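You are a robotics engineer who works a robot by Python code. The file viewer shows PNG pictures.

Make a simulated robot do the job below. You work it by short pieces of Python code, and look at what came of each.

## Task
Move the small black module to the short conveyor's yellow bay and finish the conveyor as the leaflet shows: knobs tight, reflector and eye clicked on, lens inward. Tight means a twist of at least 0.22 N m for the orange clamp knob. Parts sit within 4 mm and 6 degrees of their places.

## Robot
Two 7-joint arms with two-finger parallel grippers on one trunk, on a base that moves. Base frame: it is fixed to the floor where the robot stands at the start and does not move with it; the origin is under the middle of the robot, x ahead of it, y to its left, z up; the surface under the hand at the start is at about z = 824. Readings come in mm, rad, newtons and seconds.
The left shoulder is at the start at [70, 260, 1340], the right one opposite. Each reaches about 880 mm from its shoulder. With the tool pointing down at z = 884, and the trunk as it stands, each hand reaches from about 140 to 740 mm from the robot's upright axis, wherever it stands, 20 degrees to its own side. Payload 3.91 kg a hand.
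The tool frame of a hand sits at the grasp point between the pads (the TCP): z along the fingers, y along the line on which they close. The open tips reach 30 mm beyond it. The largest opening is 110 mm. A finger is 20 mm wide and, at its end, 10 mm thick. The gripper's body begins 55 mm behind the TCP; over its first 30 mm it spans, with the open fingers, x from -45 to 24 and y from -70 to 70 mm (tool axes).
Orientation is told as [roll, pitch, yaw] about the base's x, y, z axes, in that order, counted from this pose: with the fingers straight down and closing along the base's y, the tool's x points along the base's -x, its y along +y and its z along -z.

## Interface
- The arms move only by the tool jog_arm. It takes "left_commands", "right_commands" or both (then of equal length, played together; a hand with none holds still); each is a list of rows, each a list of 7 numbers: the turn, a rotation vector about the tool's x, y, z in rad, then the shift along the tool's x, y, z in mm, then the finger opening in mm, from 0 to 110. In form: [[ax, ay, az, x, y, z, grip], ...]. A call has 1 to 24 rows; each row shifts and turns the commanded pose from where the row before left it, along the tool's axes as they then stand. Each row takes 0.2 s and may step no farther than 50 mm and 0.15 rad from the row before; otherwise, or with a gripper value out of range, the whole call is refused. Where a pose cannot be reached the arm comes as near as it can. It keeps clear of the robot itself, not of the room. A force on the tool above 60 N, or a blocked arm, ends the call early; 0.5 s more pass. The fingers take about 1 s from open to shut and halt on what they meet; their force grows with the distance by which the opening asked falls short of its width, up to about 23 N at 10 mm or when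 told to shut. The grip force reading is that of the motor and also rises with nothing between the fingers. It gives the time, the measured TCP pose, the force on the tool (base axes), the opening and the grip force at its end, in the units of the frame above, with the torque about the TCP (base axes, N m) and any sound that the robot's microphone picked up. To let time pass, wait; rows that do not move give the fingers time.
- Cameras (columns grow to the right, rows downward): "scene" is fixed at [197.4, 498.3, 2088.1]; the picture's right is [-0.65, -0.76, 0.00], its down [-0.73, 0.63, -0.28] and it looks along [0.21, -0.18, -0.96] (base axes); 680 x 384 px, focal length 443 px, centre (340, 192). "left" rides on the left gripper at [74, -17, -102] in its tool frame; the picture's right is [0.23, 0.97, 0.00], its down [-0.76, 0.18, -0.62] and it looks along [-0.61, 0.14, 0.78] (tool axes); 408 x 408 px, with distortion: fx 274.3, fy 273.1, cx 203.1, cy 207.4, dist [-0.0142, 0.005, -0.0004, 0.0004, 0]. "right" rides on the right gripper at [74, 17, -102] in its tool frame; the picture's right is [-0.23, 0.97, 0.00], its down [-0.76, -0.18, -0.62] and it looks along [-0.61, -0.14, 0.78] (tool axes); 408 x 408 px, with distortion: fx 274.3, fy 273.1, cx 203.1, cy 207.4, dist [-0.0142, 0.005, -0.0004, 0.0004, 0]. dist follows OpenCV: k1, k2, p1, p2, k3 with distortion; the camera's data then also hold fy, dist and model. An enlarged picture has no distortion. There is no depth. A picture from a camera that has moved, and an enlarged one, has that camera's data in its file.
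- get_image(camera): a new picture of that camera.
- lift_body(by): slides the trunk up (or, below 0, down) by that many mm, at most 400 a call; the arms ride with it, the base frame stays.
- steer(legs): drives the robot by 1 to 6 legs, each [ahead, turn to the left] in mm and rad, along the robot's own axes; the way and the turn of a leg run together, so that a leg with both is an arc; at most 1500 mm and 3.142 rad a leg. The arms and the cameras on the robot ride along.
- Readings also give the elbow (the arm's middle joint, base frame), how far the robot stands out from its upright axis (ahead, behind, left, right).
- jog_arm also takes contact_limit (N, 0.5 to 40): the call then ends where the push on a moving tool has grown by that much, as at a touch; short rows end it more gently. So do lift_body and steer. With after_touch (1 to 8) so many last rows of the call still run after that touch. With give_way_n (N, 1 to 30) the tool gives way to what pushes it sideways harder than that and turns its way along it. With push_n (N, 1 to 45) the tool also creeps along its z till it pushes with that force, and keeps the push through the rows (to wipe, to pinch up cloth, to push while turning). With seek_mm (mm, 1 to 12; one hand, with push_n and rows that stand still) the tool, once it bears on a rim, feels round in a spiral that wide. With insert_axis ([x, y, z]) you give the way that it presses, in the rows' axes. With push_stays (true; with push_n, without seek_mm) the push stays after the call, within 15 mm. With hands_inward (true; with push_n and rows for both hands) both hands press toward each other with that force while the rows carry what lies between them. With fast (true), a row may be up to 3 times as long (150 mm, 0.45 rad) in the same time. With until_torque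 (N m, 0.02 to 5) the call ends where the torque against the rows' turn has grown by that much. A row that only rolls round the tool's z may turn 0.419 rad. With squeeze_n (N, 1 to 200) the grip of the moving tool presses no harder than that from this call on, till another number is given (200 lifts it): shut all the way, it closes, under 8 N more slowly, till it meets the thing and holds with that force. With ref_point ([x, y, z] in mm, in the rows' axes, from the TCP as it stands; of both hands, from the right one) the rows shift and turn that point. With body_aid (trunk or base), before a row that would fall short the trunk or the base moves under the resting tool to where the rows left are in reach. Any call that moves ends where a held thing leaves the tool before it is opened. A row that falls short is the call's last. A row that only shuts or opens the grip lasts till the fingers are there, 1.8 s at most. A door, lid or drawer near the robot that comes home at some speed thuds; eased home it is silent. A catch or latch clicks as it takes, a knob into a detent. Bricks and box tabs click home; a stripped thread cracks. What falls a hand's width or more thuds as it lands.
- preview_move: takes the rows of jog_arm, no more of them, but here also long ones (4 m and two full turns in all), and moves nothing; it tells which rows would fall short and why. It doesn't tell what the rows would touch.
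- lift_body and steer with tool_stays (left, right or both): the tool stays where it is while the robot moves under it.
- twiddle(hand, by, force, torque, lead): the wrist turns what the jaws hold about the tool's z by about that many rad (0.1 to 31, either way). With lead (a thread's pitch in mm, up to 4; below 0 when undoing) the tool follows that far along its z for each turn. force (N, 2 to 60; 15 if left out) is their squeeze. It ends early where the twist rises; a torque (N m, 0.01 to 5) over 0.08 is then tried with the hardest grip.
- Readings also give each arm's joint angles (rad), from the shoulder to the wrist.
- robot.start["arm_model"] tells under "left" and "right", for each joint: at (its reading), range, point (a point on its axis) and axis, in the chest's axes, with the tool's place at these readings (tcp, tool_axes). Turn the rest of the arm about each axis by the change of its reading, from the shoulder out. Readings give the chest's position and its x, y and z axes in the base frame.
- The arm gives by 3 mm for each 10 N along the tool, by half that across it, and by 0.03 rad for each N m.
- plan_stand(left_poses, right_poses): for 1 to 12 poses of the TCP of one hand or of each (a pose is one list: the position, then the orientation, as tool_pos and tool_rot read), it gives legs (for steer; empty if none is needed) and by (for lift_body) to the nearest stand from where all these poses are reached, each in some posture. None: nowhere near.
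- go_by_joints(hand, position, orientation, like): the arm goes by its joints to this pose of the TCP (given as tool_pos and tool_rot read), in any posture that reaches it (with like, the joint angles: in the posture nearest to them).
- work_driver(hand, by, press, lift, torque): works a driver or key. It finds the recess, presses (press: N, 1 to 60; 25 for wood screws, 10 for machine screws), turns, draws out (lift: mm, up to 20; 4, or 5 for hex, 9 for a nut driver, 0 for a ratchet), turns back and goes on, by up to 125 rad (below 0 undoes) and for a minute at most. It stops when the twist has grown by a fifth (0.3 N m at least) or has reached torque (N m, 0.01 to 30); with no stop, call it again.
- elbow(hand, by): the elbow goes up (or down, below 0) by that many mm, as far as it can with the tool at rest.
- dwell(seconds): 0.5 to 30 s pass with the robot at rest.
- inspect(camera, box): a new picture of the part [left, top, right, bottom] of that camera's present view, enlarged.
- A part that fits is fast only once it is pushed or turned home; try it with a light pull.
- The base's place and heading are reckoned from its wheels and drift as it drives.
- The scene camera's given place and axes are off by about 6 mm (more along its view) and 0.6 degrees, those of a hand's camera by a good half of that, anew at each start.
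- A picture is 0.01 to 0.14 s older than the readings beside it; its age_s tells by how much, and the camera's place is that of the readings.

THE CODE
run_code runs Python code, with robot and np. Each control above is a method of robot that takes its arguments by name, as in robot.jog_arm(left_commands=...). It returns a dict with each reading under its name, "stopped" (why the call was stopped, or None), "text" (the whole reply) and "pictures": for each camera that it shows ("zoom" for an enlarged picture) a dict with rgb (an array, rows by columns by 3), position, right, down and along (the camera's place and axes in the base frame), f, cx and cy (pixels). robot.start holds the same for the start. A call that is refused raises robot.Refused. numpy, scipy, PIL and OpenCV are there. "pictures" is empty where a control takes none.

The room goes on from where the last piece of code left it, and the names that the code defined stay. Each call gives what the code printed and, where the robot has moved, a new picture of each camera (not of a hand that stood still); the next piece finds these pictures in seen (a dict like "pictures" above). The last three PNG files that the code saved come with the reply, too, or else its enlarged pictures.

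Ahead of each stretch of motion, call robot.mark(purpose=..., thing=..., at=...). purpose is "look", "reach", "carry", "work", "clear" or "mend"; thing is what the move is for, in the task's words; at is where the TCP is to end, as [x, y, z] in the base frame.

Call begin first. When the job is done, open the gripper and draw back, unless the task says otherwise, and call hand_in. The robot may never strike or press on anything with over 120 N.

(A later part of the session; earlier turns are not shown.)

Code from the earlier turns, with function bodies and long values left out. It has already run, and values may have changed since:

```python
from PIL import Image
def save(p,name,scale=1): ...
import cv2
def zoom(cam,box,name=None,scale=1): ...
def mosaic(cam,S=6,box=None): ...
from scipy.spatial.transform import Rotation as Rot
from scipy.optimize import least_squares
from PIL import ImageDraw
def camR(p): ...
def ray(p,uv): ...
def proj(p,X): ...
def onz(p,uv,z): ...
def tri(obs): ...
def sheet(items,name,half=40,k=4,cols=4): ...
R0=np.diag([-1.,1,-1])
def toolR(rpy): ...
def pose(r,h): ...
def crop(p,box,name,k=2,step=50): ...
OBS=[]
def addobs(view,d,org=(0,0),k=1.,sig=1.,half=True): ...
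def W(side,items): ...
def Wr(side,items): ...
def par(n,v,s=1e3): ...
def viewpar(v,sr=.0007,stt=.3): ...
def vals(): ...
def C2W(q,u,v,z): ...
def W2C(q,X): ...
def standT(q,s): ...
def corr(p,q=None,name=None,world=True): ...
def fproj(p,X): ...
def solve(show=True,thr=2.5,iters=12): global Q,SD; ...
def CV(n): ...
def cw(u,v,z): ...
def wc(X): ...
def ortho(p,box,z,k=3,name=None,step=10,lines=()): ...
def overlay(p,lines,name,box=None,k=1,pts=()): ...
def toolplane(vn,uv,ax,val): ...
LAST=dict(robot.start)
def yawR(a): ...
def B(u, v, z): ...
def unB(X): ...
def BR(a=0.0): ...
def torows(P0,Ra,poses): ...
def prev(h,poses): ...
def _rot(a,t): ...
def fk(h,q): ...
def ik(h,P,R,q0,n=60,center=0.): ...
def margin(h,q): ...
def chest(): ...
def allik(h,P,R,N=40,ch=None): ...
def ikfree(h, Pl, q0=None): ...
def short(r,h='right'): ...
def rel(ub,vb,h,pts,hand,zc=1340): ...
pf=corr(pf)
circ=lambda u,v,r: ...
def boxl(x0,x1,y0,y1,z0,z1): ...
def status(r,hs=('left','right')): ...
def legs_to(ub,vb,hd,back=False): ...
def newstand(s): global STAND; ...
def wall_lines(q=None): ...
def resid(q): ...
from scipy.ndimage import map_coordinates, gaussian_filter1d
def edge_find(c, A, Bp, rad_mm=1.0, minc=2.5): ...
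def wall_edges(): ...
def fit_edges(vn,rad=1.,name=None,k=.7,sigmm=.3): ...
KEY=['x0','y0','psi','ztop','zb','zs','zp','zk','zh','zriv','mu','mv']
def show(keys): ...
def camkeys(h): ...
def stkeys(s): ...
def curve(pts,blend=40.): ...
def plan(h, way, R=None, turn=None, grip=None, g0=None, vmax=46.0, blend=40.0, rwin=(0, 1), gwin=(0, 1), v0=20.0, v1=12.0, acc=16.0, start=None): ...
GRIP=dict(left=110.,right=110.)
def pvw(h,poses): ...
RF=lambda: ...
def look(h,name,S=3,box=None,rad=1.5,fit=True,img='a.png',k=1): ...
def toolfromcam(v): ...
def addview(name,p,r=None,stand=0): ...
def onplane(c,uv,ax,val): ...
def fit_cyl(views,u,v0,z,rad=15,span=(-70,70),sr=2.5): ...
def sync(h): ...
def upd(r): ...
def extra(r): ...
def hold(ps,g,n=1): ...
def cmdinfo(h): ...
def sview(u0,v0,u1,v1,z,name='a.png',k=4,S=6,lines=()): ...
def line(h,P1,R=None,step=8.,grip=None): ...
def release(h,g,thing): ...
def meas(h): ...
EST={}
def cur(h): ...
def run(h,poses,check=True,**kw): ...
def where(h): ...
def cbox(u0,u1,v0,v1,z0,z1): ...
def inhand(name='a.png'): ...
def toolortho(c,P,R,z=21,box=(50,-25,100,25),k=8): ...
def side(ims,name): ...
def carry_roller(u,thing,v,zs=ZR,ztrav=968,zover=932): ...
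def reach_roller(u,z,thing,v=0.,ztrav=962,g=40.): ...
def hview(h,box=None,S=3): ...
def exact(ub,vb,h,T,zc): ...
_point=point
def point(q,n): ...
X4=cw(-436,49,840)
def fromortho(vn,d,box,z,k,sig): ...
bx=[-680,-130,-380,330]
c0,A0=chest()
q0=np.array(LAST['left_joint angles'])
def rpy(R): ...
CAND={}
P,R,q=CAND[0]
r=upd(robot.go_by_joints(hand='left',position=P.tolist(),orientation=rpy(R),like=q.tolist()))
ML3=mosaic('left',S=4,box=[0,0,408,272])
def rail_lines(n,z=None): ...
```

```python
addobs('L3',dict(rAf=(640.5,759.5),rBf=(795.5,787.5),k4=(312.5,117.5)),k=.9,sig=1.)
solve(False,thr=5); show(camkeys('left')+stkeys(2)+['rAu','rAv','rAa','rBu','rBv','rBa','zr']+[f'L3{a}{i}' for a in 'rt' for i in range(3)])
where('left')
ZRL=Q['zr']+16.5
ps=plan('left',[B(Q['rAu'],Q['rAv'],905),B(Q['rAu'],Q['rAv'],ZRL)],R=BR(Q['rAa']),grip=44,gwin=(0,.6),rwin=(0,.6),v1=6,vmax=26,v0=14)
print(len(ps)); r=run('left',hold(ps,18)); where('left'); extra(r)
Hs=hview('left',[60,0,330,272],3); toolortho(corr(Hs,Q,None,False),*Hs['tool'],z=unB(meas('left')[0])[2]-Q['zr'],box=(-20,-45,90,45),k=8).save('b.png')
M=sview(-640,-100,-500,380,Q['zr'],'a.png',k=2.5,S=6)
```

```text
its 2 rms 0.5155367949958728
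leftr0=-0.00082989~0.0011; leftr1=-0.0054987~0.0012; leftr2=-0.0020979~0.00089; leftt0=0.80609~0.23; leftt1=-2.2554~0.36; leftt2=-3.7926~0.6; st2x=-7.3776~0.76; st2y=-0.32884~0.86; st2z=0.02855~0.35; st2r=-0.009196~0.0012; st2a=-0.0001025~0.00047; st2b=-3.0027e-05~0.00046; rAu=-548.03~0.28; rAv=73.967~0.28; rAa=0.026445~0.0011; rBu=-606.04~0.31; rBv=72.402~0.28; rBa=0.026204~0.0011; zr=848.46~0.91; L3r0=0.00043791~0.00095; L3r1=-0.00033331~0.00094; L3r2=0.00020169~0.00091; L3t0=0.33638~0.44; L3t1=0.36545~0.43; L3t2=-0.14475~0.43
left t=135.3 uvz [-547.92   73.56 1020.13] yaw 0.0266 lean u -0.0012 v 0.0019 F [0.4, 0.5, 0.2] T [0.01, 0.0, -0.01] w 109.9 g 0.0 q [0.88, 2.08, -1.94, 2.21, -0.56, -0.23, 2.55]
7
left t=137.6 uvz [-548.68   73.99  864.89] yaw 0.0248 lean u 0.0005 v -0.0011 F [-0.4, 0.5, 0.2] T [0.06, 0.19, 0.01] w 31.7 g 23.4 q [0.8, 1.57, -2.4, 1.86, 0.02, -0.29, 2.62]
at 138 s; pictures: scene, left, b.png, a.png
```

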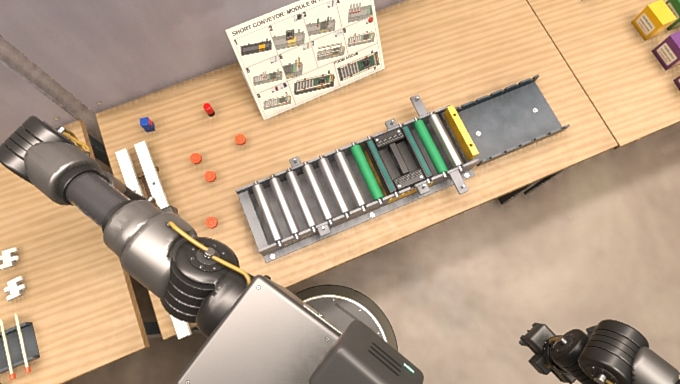

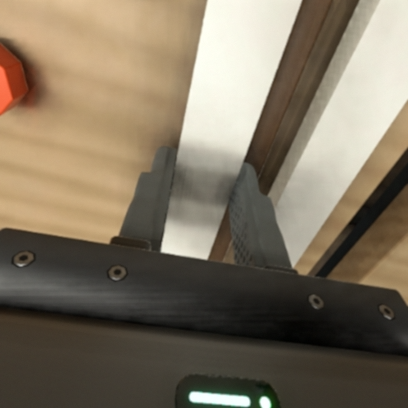

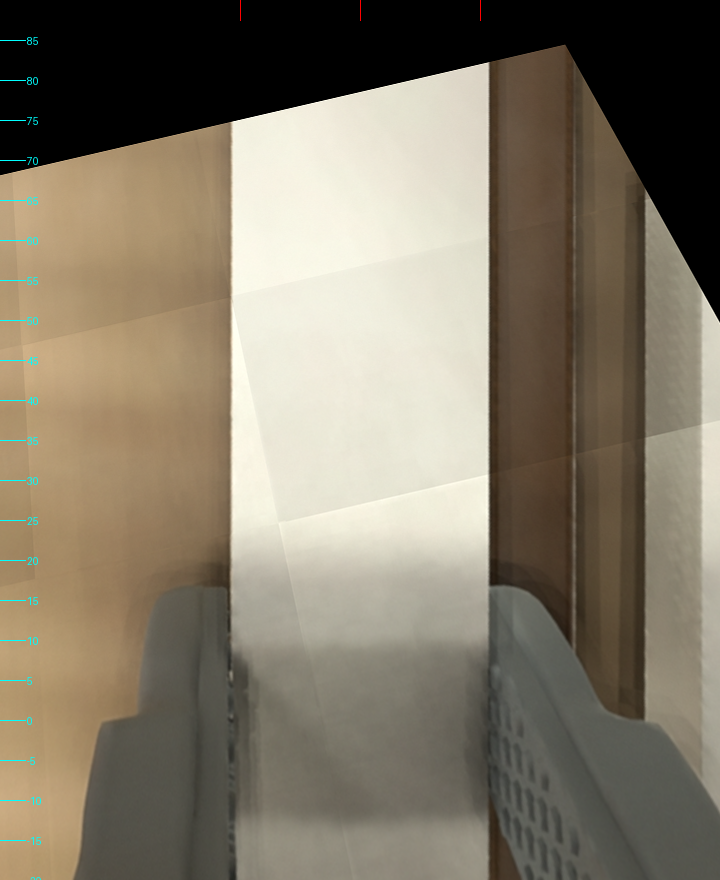

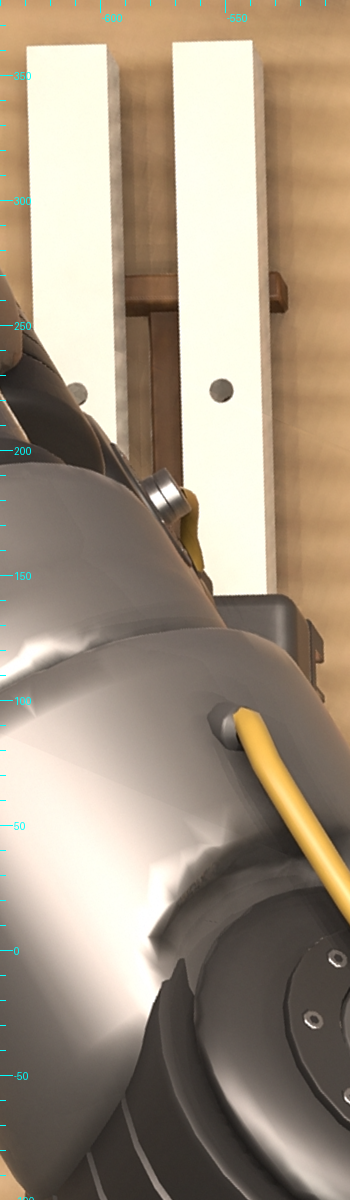

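```python
x=unB(cur('left')[0]); ZH=963.
robot.mark(purpose='carry',thing='first guide rail onto the far studs',at=B(0,104,933).tolist())
ps=plan('left',[B(x[0],x[1],985),B(0,104,985),B(0,104,ZH)],R=BR(-np.pi/2),blend=35,v0=8,v1=6,acc=10,vmax=38,rwin=(.14,.8))
print(len(ps)); r=run('left',ps); where('left'); extra(r)
x=unB(meas('left')[0])
M=sview(-300,60,300,150,x[2]-16.5,'a.png',k=2.5,S=6,lines=[[(u,60),(u,150)] for u in (-150,150)]+[[(-300,104),(300,104)]])
```

```text
21
left t=142.4 uvz [  0.23 104.32 962.32] yaw -1.5727 lean u 0.0038 v -0.0049 F [-0.4, -0.9, -2.5] T [0.0, -0.01, -0.01] w 31.8 g 22.7 q [1.32, 0.65, -1.71, 1.4, -1.24, -0.14, 1.76]
at 142 s; pictures: scene, left, a.png
```

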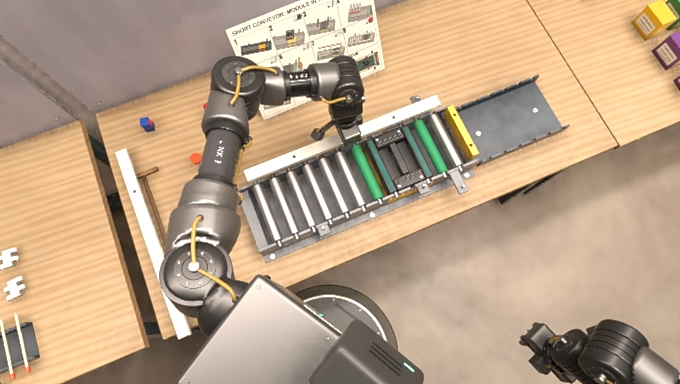

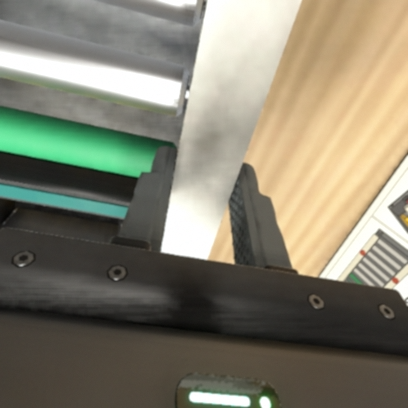

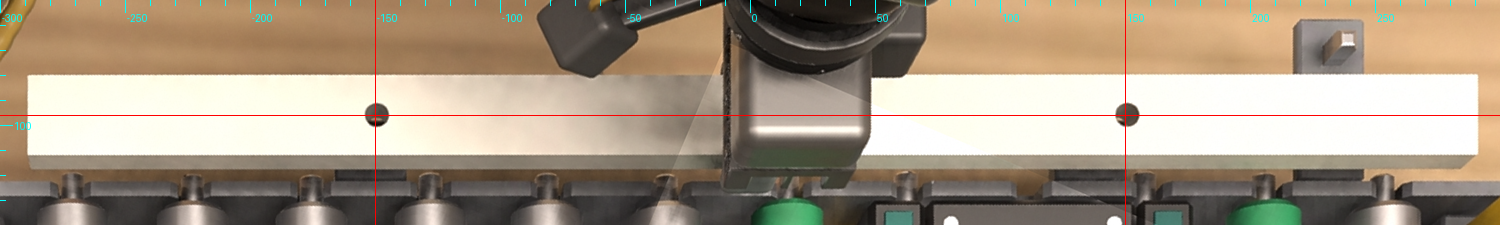

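```python
def circ_fit(c,u,v,z,r0,k=10,sr=2.5,half=12):
    im=np.asarray(ortho(c,[u-half,v-half,u+half,v+half],z,k,step=1000)).astype(np.float32); cx=cy=half*k
    for it in range(3):
        pts=[]; rs=np.arange((r0-sr)*k,(r0+sr)*k,.5)
        for a in np.linspace(0,2*np.pi,60,endpoint=False):
            pr=cv2.remap(im,(cx+rs*np.cos(a)).astype(np.float32)[None],(cy+rs*np.sin(a)).astype(np.float32)[None],cv2.INTER_LINEAR)[0]
            g=np.linalg.norm(gaussian_filter1d(pr,4,axis=0,order=1),axis=1); rr=rs[np.argmax(g)]; pts.append((cx+rr*np.cos(a),cy+rr*np.sin(a)))
        pts=np.array(pts); s=least_squares(lambda x:np.hypot(*(pts-x[:2]).T)-x[2],[cx,cy,r0*k],loss='cauchy',f_scale=1.5); cx,cy,rr=s.x
    return np.array([u-half+cx/k,v+half-cy/k,rr/k,np.median(np.abs(s.fun))/k]),Image.fromarray(im.astype(np.uint8))
zt=x[2]-16.2
ims=[]
for u in (-150,150):
    f,im=circ_fit(M,u,104,zt+u*.0038,4.8); ims.append(im); print(u,f)
side(ims,'a.png')
# the studs themselves, as the same camera saw them
for u in (-150,150):
    for v in (104,-104): print('stud',circ_fit(CV('S2'),u,v,Q['zs'],3.,sr=.8)[0])
```

```text
-150 [-149.42  104.32    4.75    0.05]
150 [150.47 103.93   4.75   0.05]
stud [-150.02  104.02    3.01    0.04]
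stud [-149.99 -103.9     3.21    0.04]
stud [149.88 104.14   3.03   0.03]
stud [ 149.86 -103.84    3.15    0.05]
at 142 s; pictures: a.png
```

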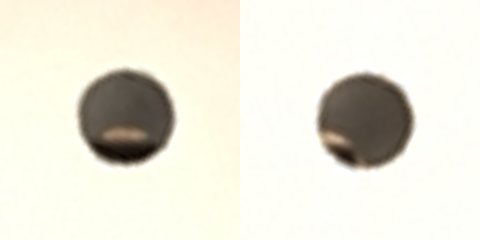

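```python
def dB(du,dv,dz): return B(du,dv,dz)-B(0,0,0)
P,R=cur('left'); zc=unB(meas('left')[0])[2]
ps=[(P+dB(-.55,-.05,dz),R,GRIP['left']) for dz in (-4,-12,-21,932.4-zc)]
r=run('left',ps,contact_limit=7); where('left'); extra(r)
x=unB(meas('left')[0])
M=sview(-300,60,300,150,x[2]-16.5,'a.png',k=2.5,S=4,lines=[[(u,60),(u,150)] for u in (-150,150)]+[[(-300,104),(300,104)]])
```

```text
left t=144.2 uvz [ -0.95 105.83 933.7 ] yaw -1.5713 lean u -0.0005 v -0.0050 F [-0.1, -0.4, -0.8] T [0.23, -0.06, 0.02] w 31.8 g 23.2 q [1.27, 0.62, -1.73, 1.33, -1.19, -0.16, 1.71]
at 144 s; pictures: scene, left, a.png
```

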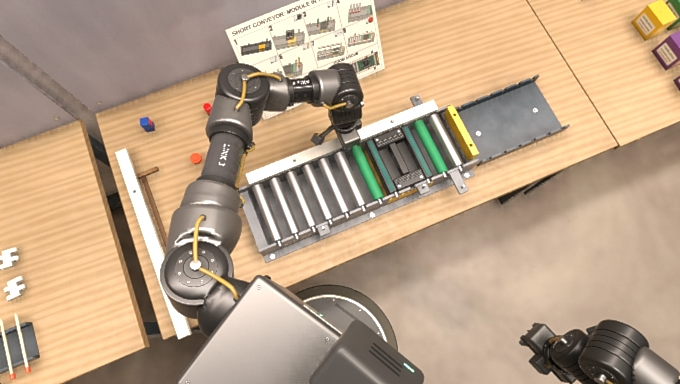

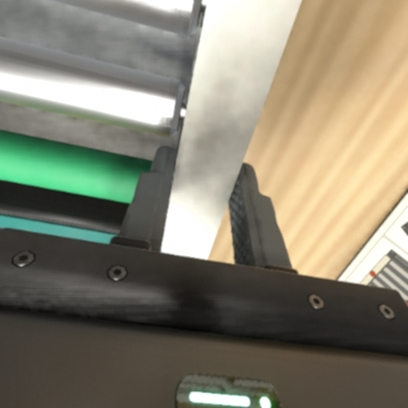

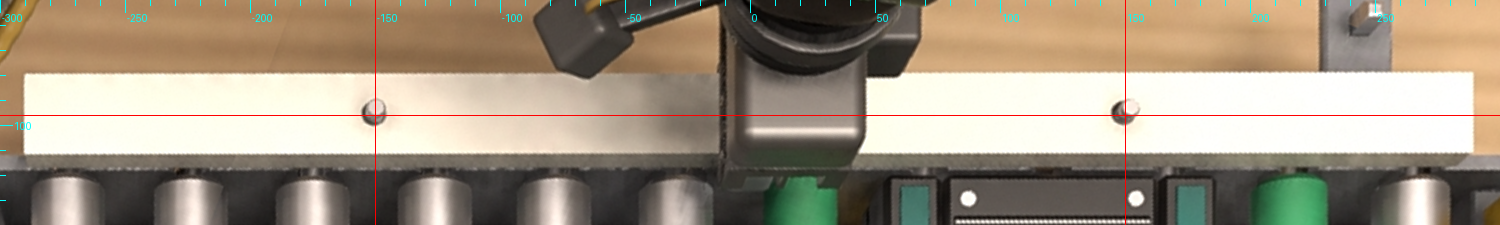

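```python
release('left',44,'first guide rail')
x=unB(cur('left')[0])
robot.mark(purpose='reach',thing='second guide rail',at=B(Q['rBu'],Q['rBv'],ZRL).tolist())
ps=plan('left',[B(x[0],x[1],985),B(Q['rBu'],Q['rBv'],960),B(Q['rBu'],Q['rBv'],ZRL)],R=BR(Q['rBa']),grip=44,blend=32,v0=14,v1=6,acc=12,rwin=(.1,.8))
print(len(ps)); r=run('left',hold(ps,18)); where('left'); extra(r)
Hs=hview('left',[60,0,330,272],3); toolortho(corr(Hs,Q,None,False),*Hs['tool'],z=16.3,box=(-20,-45,90,45),k=6).save('b.png')
```

```text
| left_mean force: [-0.22, 0.12, -0.58]
  | right_mean force: [-0.22, 0.1, -0.07]
19
left t=149.8 uvz [-606.55   73.58  863.86] yaw 0.0271 lean u 0.0012 v -0.0004 F [0.2, -0.1, -0.3] T [-0.02, -0.02, -0.05] w 31.5 g 23.2 q [0.78, 1.55, -2.58, 1.75, 0.24, -0.19, 2.59]
at 150 s; pictures: scene, left, b.png
```

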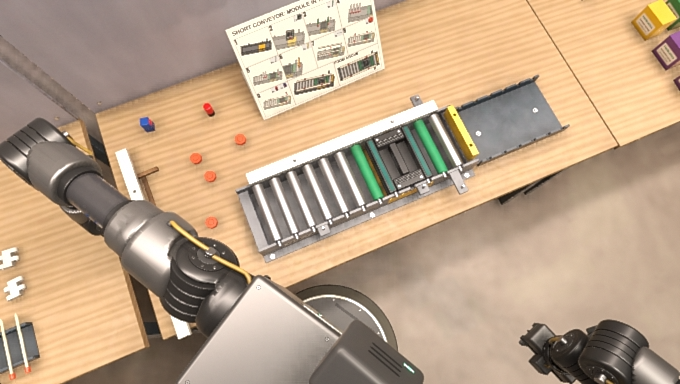

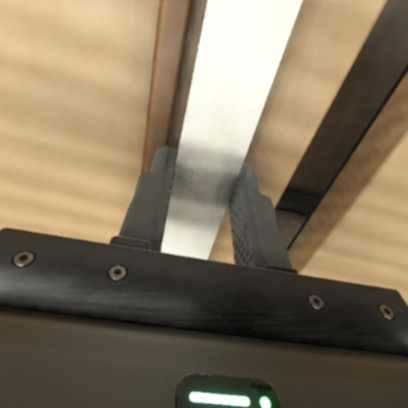

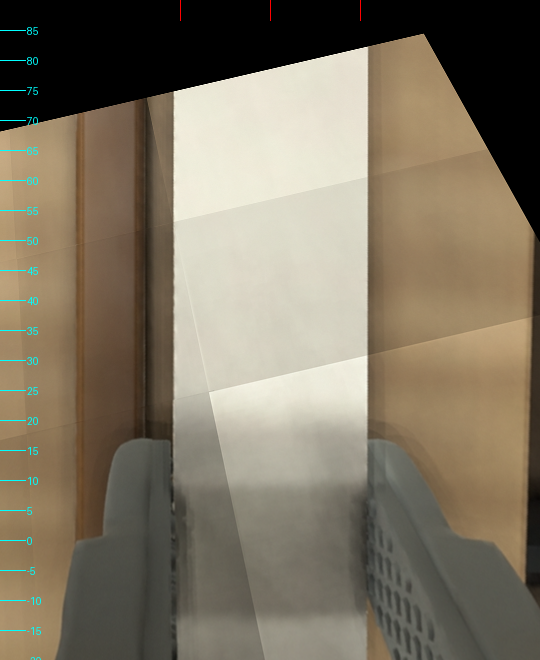

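```python
x=unB(cur('left')[0]); dzr=unB(meas('left')[0])[2]-Q['zr']; print(dzr)
robot.mark(purpose='carry',thing='second guide rail onto the near studs',at=B(0,-104,932).tolist())
ps=plan('left',[B(x[0],x[1],980),B(-420,85,980),B(-240,50,980),B(.6,-104,980),B(.6,-104,962)],R=BR(-np.pi/2),blend=45,v0=8,v1=6,acc=10,vmax=40,rwin=(.13,.85))
print(len(ps)); r=run('left',ps); where('left'); extra(r)
x=unB(meas('left')[0]); zt=x[2]-dzr
M=sview(-300,-150,300,-60,zt,'a.png',k=2.5,S=6,lines=[[(u,-60),(u,-150)] for u in (-150,150)]+[[(-300,-104),(300,-104)]])
for u in (-150,150): print(u,circ_fit(M,u,-104,zt,4.8)[0])
```

```text
15.404340229675313
22
left t=154.7 uvz [   0.32 -103.74  961.71] yaw -1.5694 lean u -0.0007 v -0.0003 F [-0.5, -0.4, -1.5] T [0.0, 0.0, 0.04] w 31.5 g 23.1 q [1.36, 0.35, -1.89, 1.81, -1.23, -0.28, 2.47]
-150 [-148.96 -103.63    4.74    0.05]
150 [ 150.61 -103.78    4.72    0.03]
at 155 s; pictures: scene, left, a.png
```

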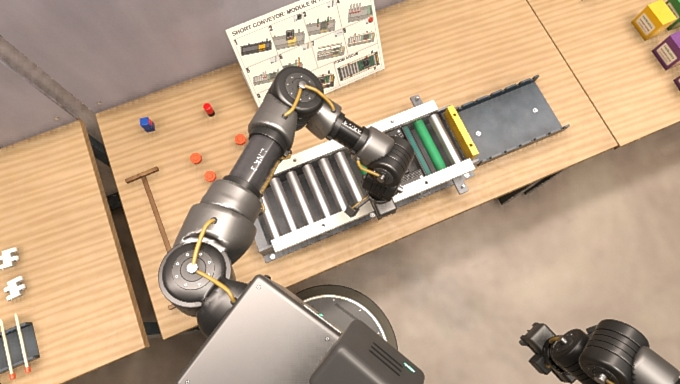

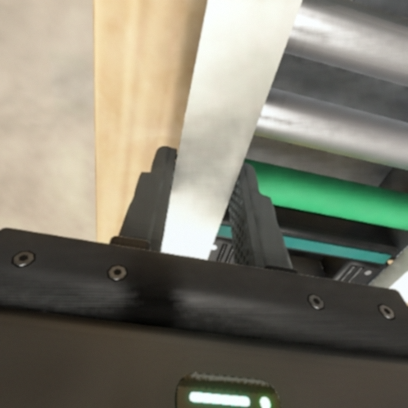

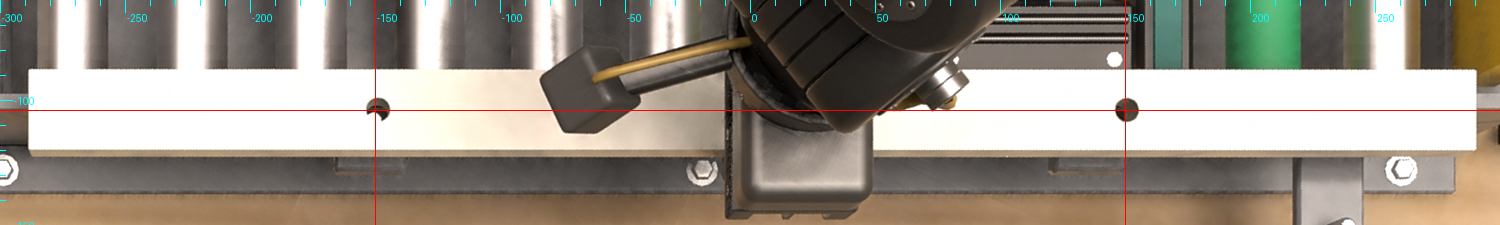

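```python
P,R=cur('left'); zc=unB(meas('left')[0])[2]
ps=[(P+dB(-.9,-.8,dz),R,GRIP['left']) for dz in (-3,-11,-20,932.-zc)]
r=run('left',ps,contact_limit=7); where('left'); extra(r)
x=unB(meas('left')[0])
M=sview(-300,-150,300,-60,916.4,'a.png',k=2.5,S=4,lines=[[(u,-60),(u,-150)] for u in (-150,150)]+[[(-300,-104),(300,-104)]])
ims=[]
for n in ('k1','k2','k3','k4'):
    k=wc(point(Q,n)); ims.append(ortho(CV('S0'),[k[0]-25,k[1]-25,k[0]+25,k[1]+25],Q['zk']-1.5,7,step=5))
side(ims,'b.png')
```

```text
left t=156.4 uvz [   0.47 -104.76  933.1 ] yaw -1.5692 lean u -0.0019 v -0.0003 F [0.8, 0.1, -2.3] T [0.02, -0.02, 0.0] w 31.5 g 23.4 q [1.31, 0.34, -1.91, 1.74, -1.19, -0.32, 2.41]
at 156 s; pictures: scene, left, a.png, b.png
```

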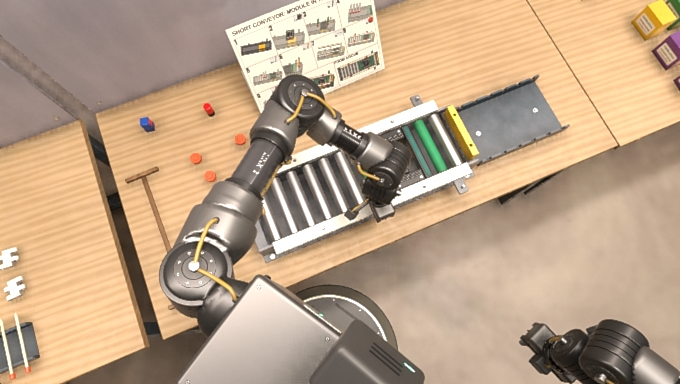

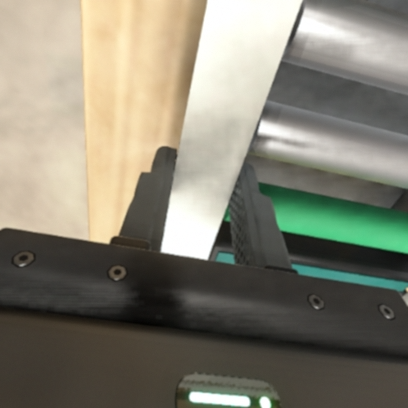

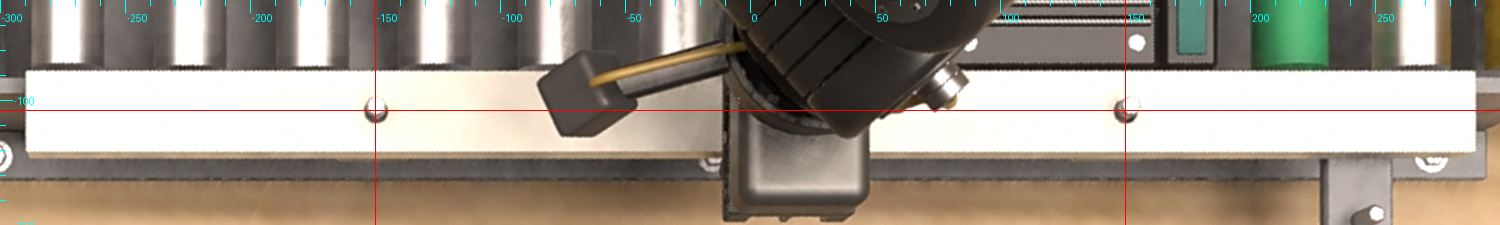

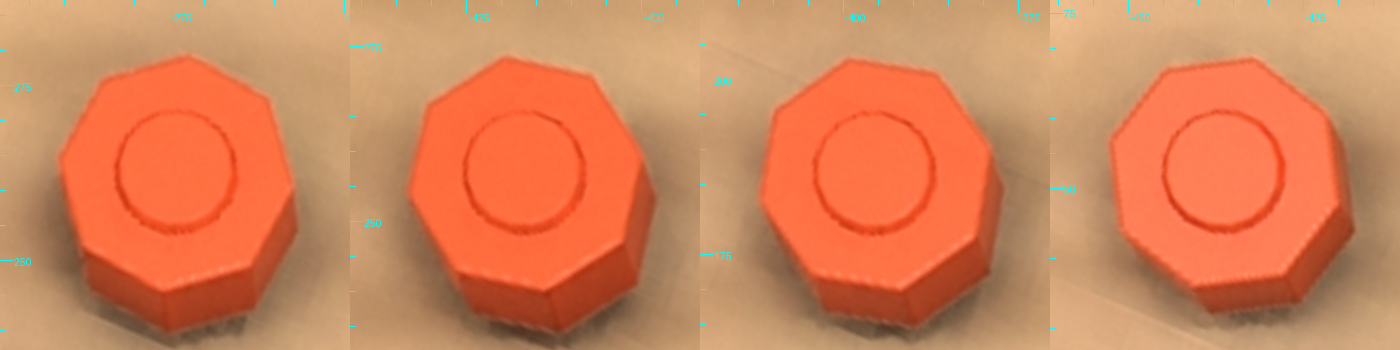

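```python
release('left',44,'second guide rail')
KA=dict(k1=16.4,k2=-12.5,k3=-9.7,k4=7.8); ZKN=855.
def hover_knob(n,a,via=(),z=893):
    k=wc(point(Q,n)); x=unB(cur('left')[0])
    robot.mark(purpose='reach',thing='orange clamp knob',at=B(k[0],k[1],ZKN).tolist())
    ps=plan('left',[B(x[0],x[1],985)]+[B(*p) for p in via]+[B(k[0],k[1],970),B(k[0],k[1],z)],R=BR(np.radians(a)),grip=46,blend=35,v0=14,v1=8,acc=13,rwin=(.08,.85))
    print(len(ps)); r=run('left',ps); where('left'); extra(r)
def see_knob(n,name='a.png'):
    k=wc(point(Q,n)); Hv=hview('left',[110,30,290,250],4); c=corr(Hv)
    f,im=circ_fit(c,k[0],k[1],Q['zk']-.8,8.4,sr=1.8,half=24,k=10); im.save(name); print('knob seen',f,'model',k); return f
hover_knob('k4',7.8-135,via=[(-240,40,980)])
f=see_knob('k4')
```

```text
| left_mean force: [0.37, -0.05, -0.96]
  | right_mean force: [0.2, 0.3, 0.04]
15
left t=160.6 uvz [-437.56   52.62  892.18] yaw -2.2202 lean u -0.0005 v -0.0006 F [-0.1, 0.9, -0.4] T [0.04, 0.02, 0.01] w 45.5 g 0.1 q [1.07, 1.52, -2.34, 2.09, -0.35, -0.52, 0.58]
knob seen [-436.68   53.08    8.72    0.11] model [-436.15   51.92  840.64]
at 161 s; pictures: scene, left, a.png
```

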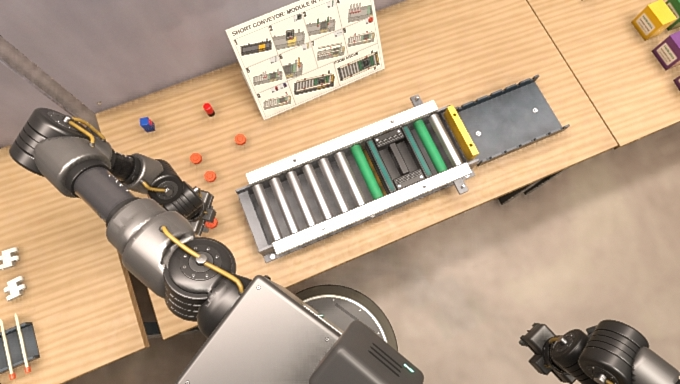

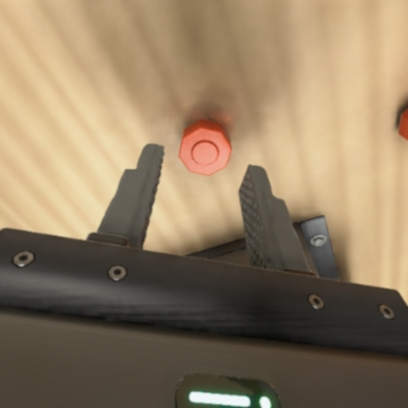

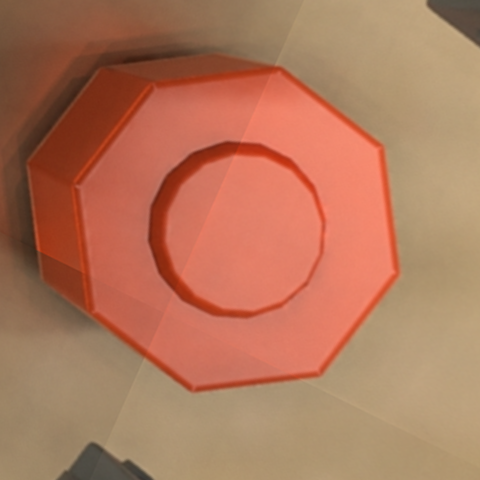

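```python
def grip_knob(f):
    y=unB(meas('left')[0]); P,R=cur('left')
    T=P+dB(f[0]-y[0],f[1]-y[1],ZKN-y[2])
    ps=plan('left',[T+[0,0,18],T],v0=12,v1=6)
    r=run('left',hold(ps,18)); where('left'); extra(r)
def knob_inhand(name='b.png'):
    Hv=hview('left',[130,110,290,255],4); c=corr(Hv,Q,None,False); P,R=Hv['tool']
    im=toolortho(c,P,R,z=15.,box=(-25,-25,25,25),k=10); d=ImageDraw.Draw(im); d.line([250,0,250,500],fill='red'); d.line([0,250,500,250],fill='red')
    d.ellipse([165,165,335,335],outline='lime'); im.save(name); return im
grip_knob((-436.3,53.0)); im=knob_inhand()
```

```text
left t=162.3 uvz [-435.53   53.55  855.47] yaw -2.2196 lean u -0.0010 v 0.0003 F [-0.5, -1.2, -0.1] T [-0.05, -0.01, 0.01] w 30.6 g 22.6 q [0.83, 1.42, -2.19, 1.99, -0.26, -0.5, 0.58]
at 162 s; pictures: scene, left, b.png
```

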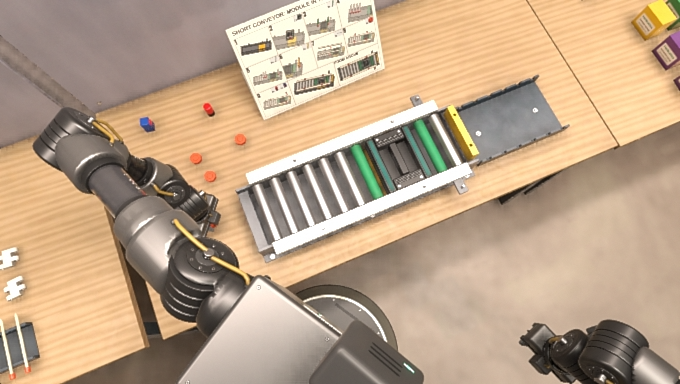

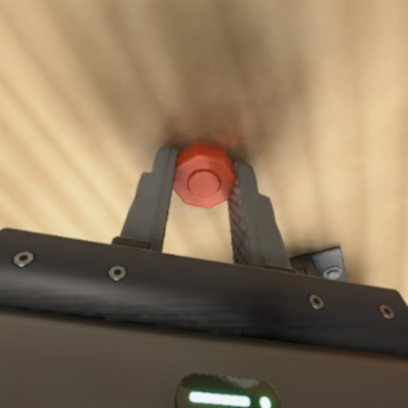

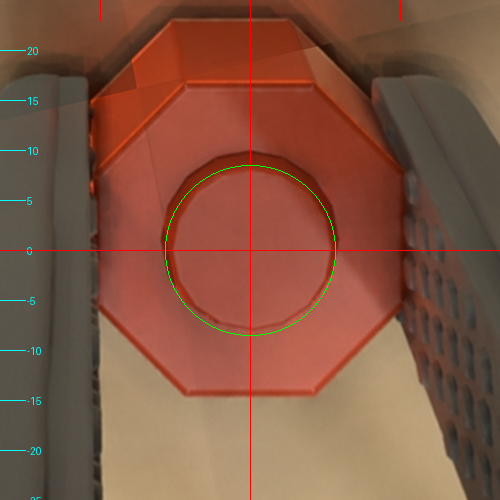

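```python
def carry_knob(su,sv,a,via=(),z=1003):
    x=unB(cur('left')[0]); robot.mark(purpose='carry',thing='orange clamp knob onto its stud',at=B(su,sv,958).tolist())
    ps=plan('left',[B(x[0],x[1],985)]+[B(*p) for p in via]+[B(su,sv,z)],R=BR(np.radians(a)),blend=45,v0=12,v1=6,acc=12,rwin=(.1,.9))
    print(len(ps)); r=run('left',ps); where('left'); extra(r)
def see_stud(su,sv,name='a.png'):
    Hv=hview('left',[150,80,260,200],5); c=corr(Hv)
    f,im=circ_fit(c,su,sv,Q['zs'],3.,sr=1.,half=14,k=15); d=ImageDraw.Draw(im); a,b=(f[0]-su+14)*15,(sv+14-f[1])*15; d.ellipse([a-f[2]*15,b-f[2]*15,a+f[2]*15,b+f[2]*15],outline='lime')
    im.save(name); print('stud seen',f); return f
carry_knob(-150,-104,-112,via=[(-260,30,990)],z=1002)
f=see_stud(-150,-104)
```

```text
13
left t=165.4 uvz [-149.46 -104.53 1003.31] yaw -1.9595 lean u -0.0001 v -0.0026 F [0.9, 0.5, -0.5] T [-0.01, 0.0, -0.03] w 30.6 g 23.0 q [1.48, 0.51, -2.08, 2.42, -1.24, -0.47, 2.48]
stud seen [-148.96 -103.42    3.04    0.02]
at 165 s; pictures: scene, left, a.png
```

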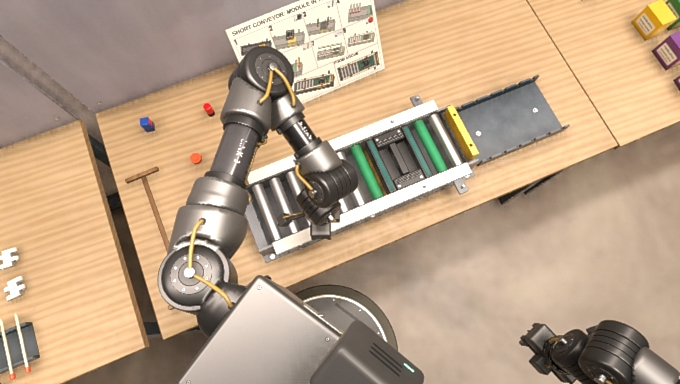

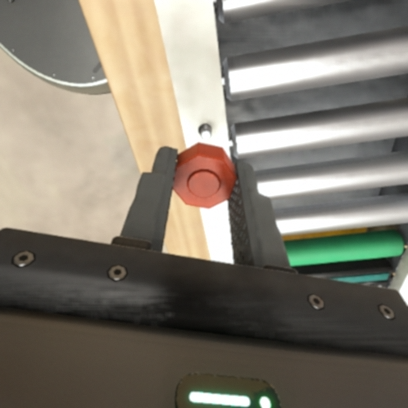

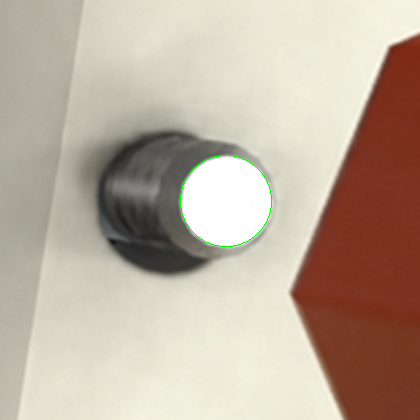

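```python
def set_knob(tu,tv):
    y=unB(meas('left')[0]); P,R=cur('left'); T=P+dB(tu-y[0],tv-y[1],966-y[2])
    r=run('left',plan('left',[T+[0,0,15],T],v0=12,v1=6)); y=where('left')
    P,R=cur('left'); d=np.array([tu-y[0],tv-y[1]])*.6
    r=run('left',[(P+dB(*d,-3),R,GRIP['left'])]+[(P+dB(*d,z-y[2]),R,GRIP['left']) for z in (960,957,954,951)],contact_limit=3); where('left'); extra(r)
set_knob(-149.1,-103.6)
im=knob_inhand()
```

```text
left t=166.4 uvz [-150.33 -103.32  965.62] yaw -1.9612 lean u 0.0009 v -0.0026 F [0.1, 0.5, -0.2] T [-0.02, 0.01, -0.01] w 30.6 g 23.1 q [1.38, 0.52, -2.09, 2.31, -1.2, -0.54, 2.36]
STOPPED stopped in row 4 (left hand): the force on the tool changed by as much as was asked; the commanded pose now lies on the row's line, as far along as the tool got
left t=167.8 uvz [-148.71 -104.35  958.3 ] yaw -1.9605 lean u -0.0008 v -0.0010 F [-0.5, 0.2, 0.9] T [0.05, -0.07, 0.0] w 30.6 g 23.2 q [1.36, 0.52, -2.09, 2.29, -1.19, -0.55, 2.35]
  | stopped in row 4 (left hand): the force on the tool changed by as much as was asked; the commanded pose now lies on the row's line, as far along as the tool got
at 168 s; pictures: scene, left, b.png
```

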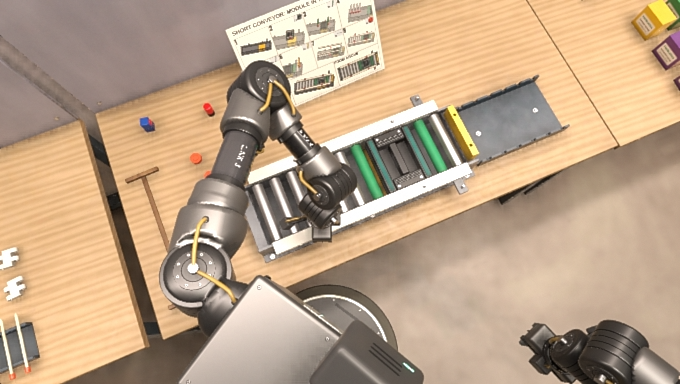

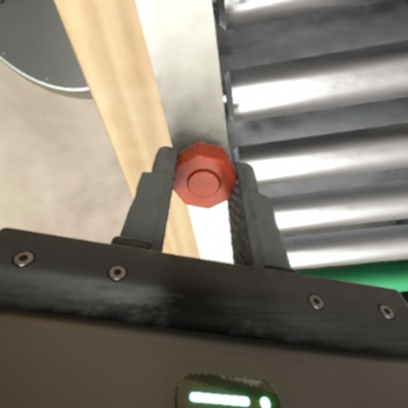

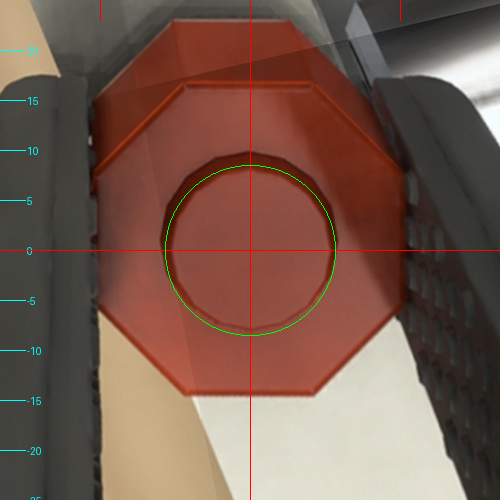

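```python
robot.mark(purpose='work',thing='screw the orange clamp knob tight',at=B(-150,-104,951).tolist())
y0=unB(meas('left')[0])
r=upd(robot.jog_arm(left_commands=[[0,0,.39,0,0,0,18]]*13,push_n=4,until_torque=.25)); EST.clear(); y1=where('left'); print(r['text'])
print('sank',y0[2]-y1[2]); im=knob_inhand()
```

```text
left t=171.0 uvz [-149.41 -102.39  956.98] yaw -0.7399 lean u 0.0033 v 0.0027 F [2.2, 1.2, 2.2] T [-0.05, -0.02, -0.01] w 30.6 g 23.4 q [1.3, 0.55, -2.0, 2.29, -1.28, -0.56, -2.72]
time_s: 171.0
left_tool_pos: [411.3, 383.6, 956.9]
left_tool_rot: [-0.001, -0.005, -1.045]
left_force: [2.2, 1.2, 2.2]
left_ft_torque: [-0.05, -0.02, -0.01]
left_gripper_width: 30.6
left_grip_force: 23.4
left_joint angles: [1.297, 0.548, -2.002, 2.292, -1.281, -0.555, -2.716]
left_elbow: [636.4, 356.3, 1289.2]
right_tool_pos: [-116.7, 224.9, 1079.7]
right_tool_rot: [-0.002, 0.003, 1.585]
right_force: [0.3, 0.4, -0.2]
right_ft_torque: [-0.01, -0.01, 0.04]
right_gripper_width: 31.6
right_grip_force: 0.1
right_joint angles: [1.745, 0.946, -2.051, 2.461, -1.271, -0.195, 0.117]
right_elbow: [-338.1, 194.4, 1418.2]
left joints allow a turn about the tool's z of: [0.175, -5.585]
trunk travel left (down, up): [-901.0, 39.0]
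robot x, y, heading: [123.7, 633.3, -1.326]
stands out: [469.0, 284.0, 509.0, 626.0]
chest position: [121.3, 633.7, 1390.1]
chest axes: [[0.2401, -0.9707, 0.0002], [0.9707, 0.2401, -0.0004], [0.0004, 0.0003, 1.0]]
sank 1.3228499268245741
at 171 s; pictures: scene, left, b.png
```

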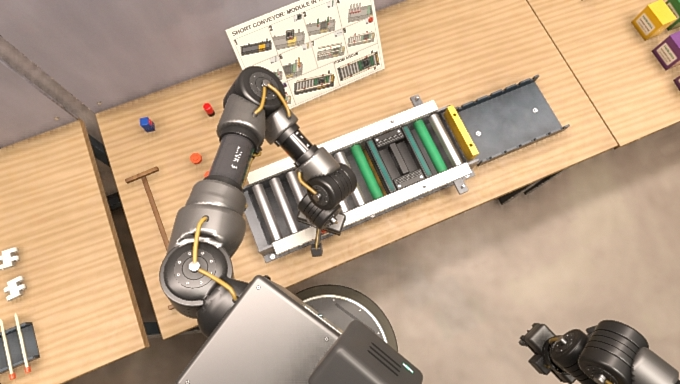

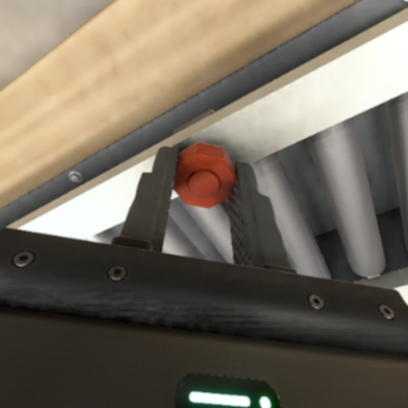

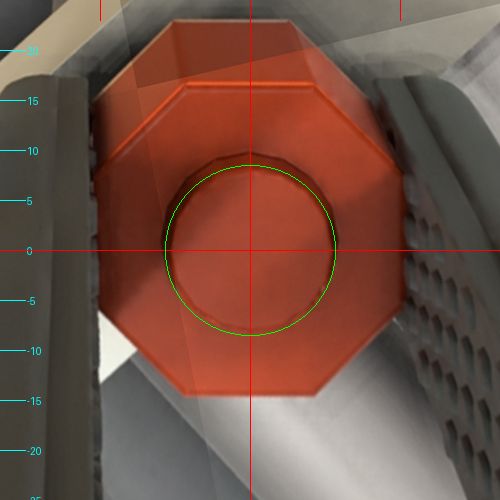

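```python
r=upd(robot.twiddle(hand='left',by=31,force=15,torque=.3,lead=1.25)); EST.clear(); y=where('left'); extra(r)
im=knob_inhand()
```

```text
left t=237.5 uvz [-150.98 -103.73  952.75] yaw -0.5771 lean u -0.0005 v -0.0006 F [0.3, -0.2, -0.5] T [-0.02, 0.0, 0.01] w 47.7 g 0.1 q [1.15, 0.59, -1.79, 2.28, -1.46, -0.56, -2.57]
  | left_mean force: [0.15, 0.32, 0.16]
  | right_mean force: [0.24, -0.03, 0.0]
  | fingers rolled: 18.675
  | strokes: 7
at 238 s; pictures: scene, left, b.png
```

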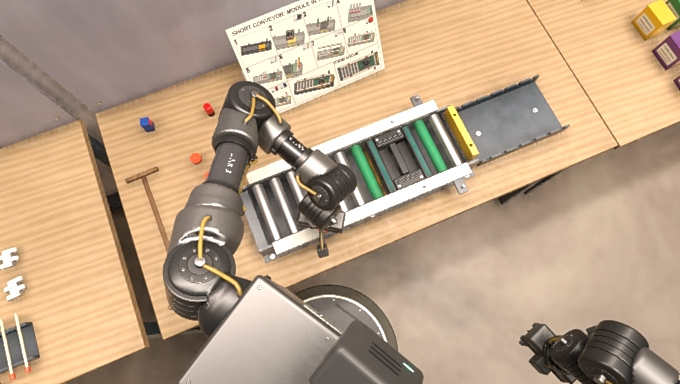

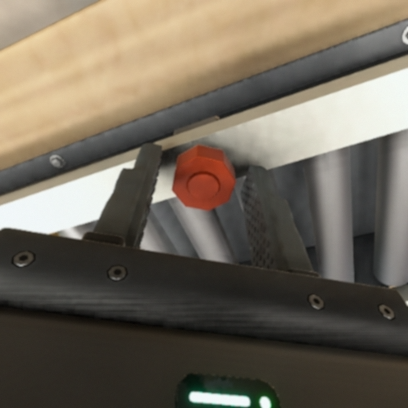

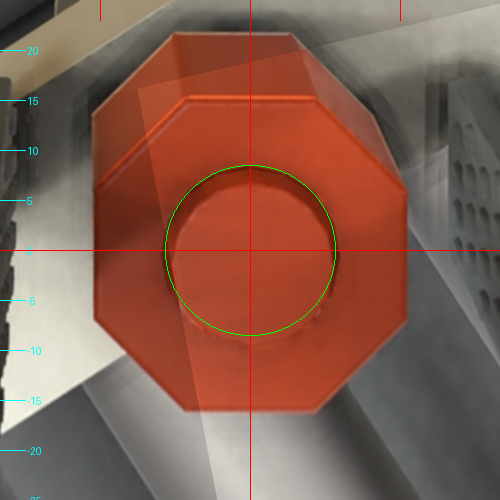

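```python
print(r['text'][-400:])
r=upd(robot.twiddle(hand='left',by=16,force=15,torque=.3,lead=1.25)); EST.clear(); y=where('left'); extra(r)
im=knob_inhand()
```

```text
0.1
right_joint angles: [1.749, 0.946, -2.051, 2.463, -1.272, -0.192, 0.12]
right_elbow: [-342.5, 198.9, 1418.5]
trunk travel left (down, up): [-901.0, 39.0]
robot x, y, heading: [123.7, 633.3, -1.326]
stands out: [445.0, 284.0, 516.0, 627.0]
chest position: [120.7, 633.0, 1389.1]
chest axes: [[0.2402, -0.9707, -0.0001], [0.9707, 0.2402, 0.0], [0.0, -0.0001, 1.0]]
fingers rolled: 18.675
strokes: 7
left t=258.9 uvz [-150.52 -103.81  953.55] yaw 0.8066 lean u 0.0001 v -0.0003 F [0.4, 0.0, 0.0] T [-0.01, 0.02, 0.01] w 48.1 g 0.0 q [1.13, 0.6, -1.76, 2.28, -1.48, -0.56, -1.18]
  | left_mean force: [0.19, 0.27, 0.21]
  | right_mean force: [0.02, -0.09, 0.02]
  | fingers rolled: 1.484
  | strokes: 3
  | stopped: the twist at the wrist rose to the torque asked for
at 259 s; pictures: scene, left, b.png
```

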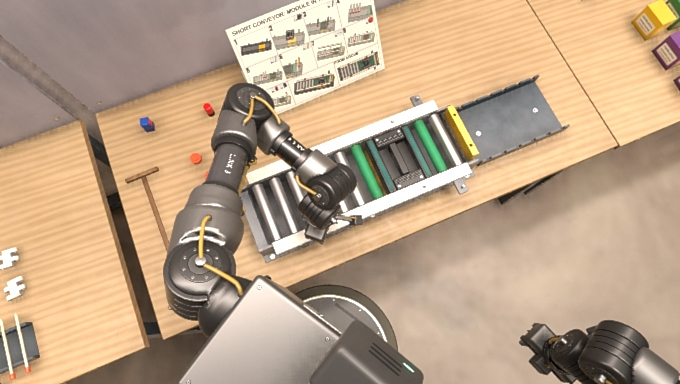

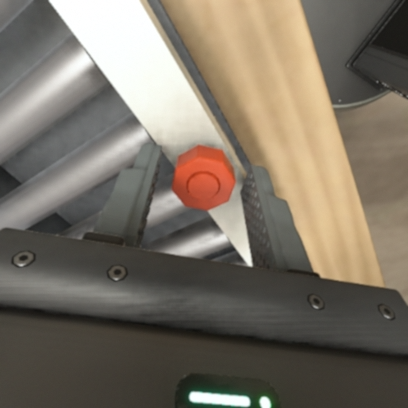

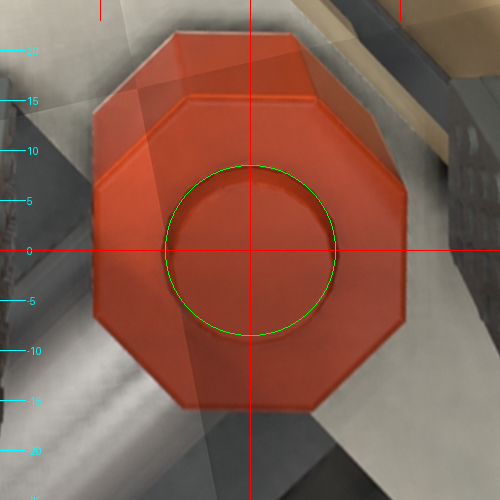

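```python
GRIP['left']=48.
def yawnow(h='left'): D=cur(h)[1]@BR().T; return np.arctan2(D[1,0],D[0,0])
def hover_knob(n,a,turn,via=(),z=893,z0=990):
    k=wc(point(Q,n)); x=unB(cur('left')[0])
    robot.mark(purpose='reach',thing='orange clamp knob',at=B(k[0],k[1],ZKN).tolist())
    ps=plan('left',[B(x[0],x[1],z0)]+[B(*p) for p in via]+[B(k[0],k[1],965),B(k[0],k[1],z)],R=BR(np.radians(a)),turn=np.radians(turn),grip=46,blend=32,v0=14,v1=8,acc=13,rwin=(.05,.95))
    print(len(ps)); r=run('left',ps); where('left'); extra(r)
def toolx():
    R=meas('left')[1]; return (unB(R[:,0]*100)-unB(np.zeros(3)))[:2]/100
hover_knob('k3',170.3,124,via=[(-215,40,990)],z0=995)
f=see_knob('k3')
```

```text
18
left t=262.9 uvz [-397.57  187.19  892.18] yaw 2.9716 lean u 0.0030 v -0.0037 F [0.2, -0.4, 0.3] T [0.02, 0.0, 0.0] w 46.9 g 0.0 q [1.18, 1.48, -2.14, 1.72, -0.62, -0.16, -0.54]
knob seen [-394.23  188.57    8.16    0.36] model [-395.47  186.39  840.64]
at 263 s; pictures: scene, left, a.png
```

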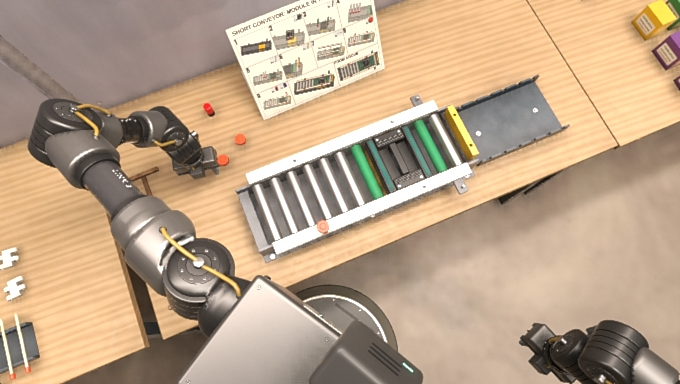

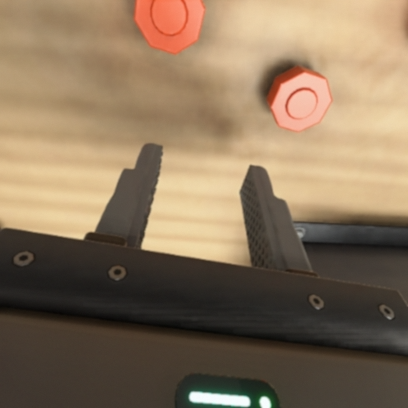

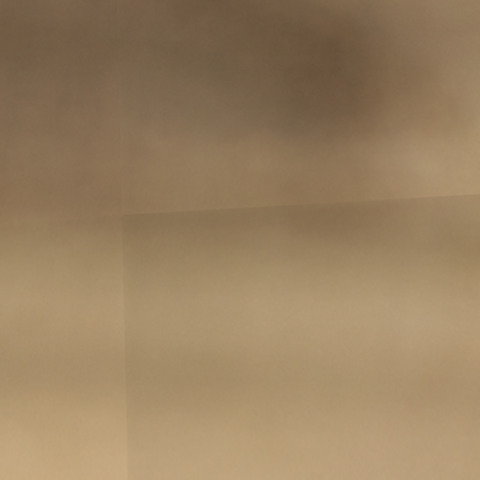

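```python
print(r['text'][-300:])
Hv=hview('left',[120,0,360,150],4); c=corr(Hv)
ortho(c,[-450,170,-300,290],Q['zk']-.8,6,'a.png',step=5)
M=sview(-560,140,-230,440,Q['zk']-.8,'b.png',k=3,S=6)
ortho(CV('S0'),[-560,140,-230,440],Q['zk']-.8,3,'c.png')
```

```text
x, y, heading: [123.7, 633.3, -1.326]
stands out: [443.0, 284.0, 516.0, 627.0]
chest position: [120.6, 632.9, 1389.1]
chest axes: [[0.2403, -0.9707, -0.0001], [0.9707, 0.2403, 0.0001], [0.0, -0.0002, 1.0]]
fingers rolled: 1.484
strokes: 3
stopped: the twist at the wrist rose to the torque asked for
at 263 s; pictures: a.png, b.png, c.png
```

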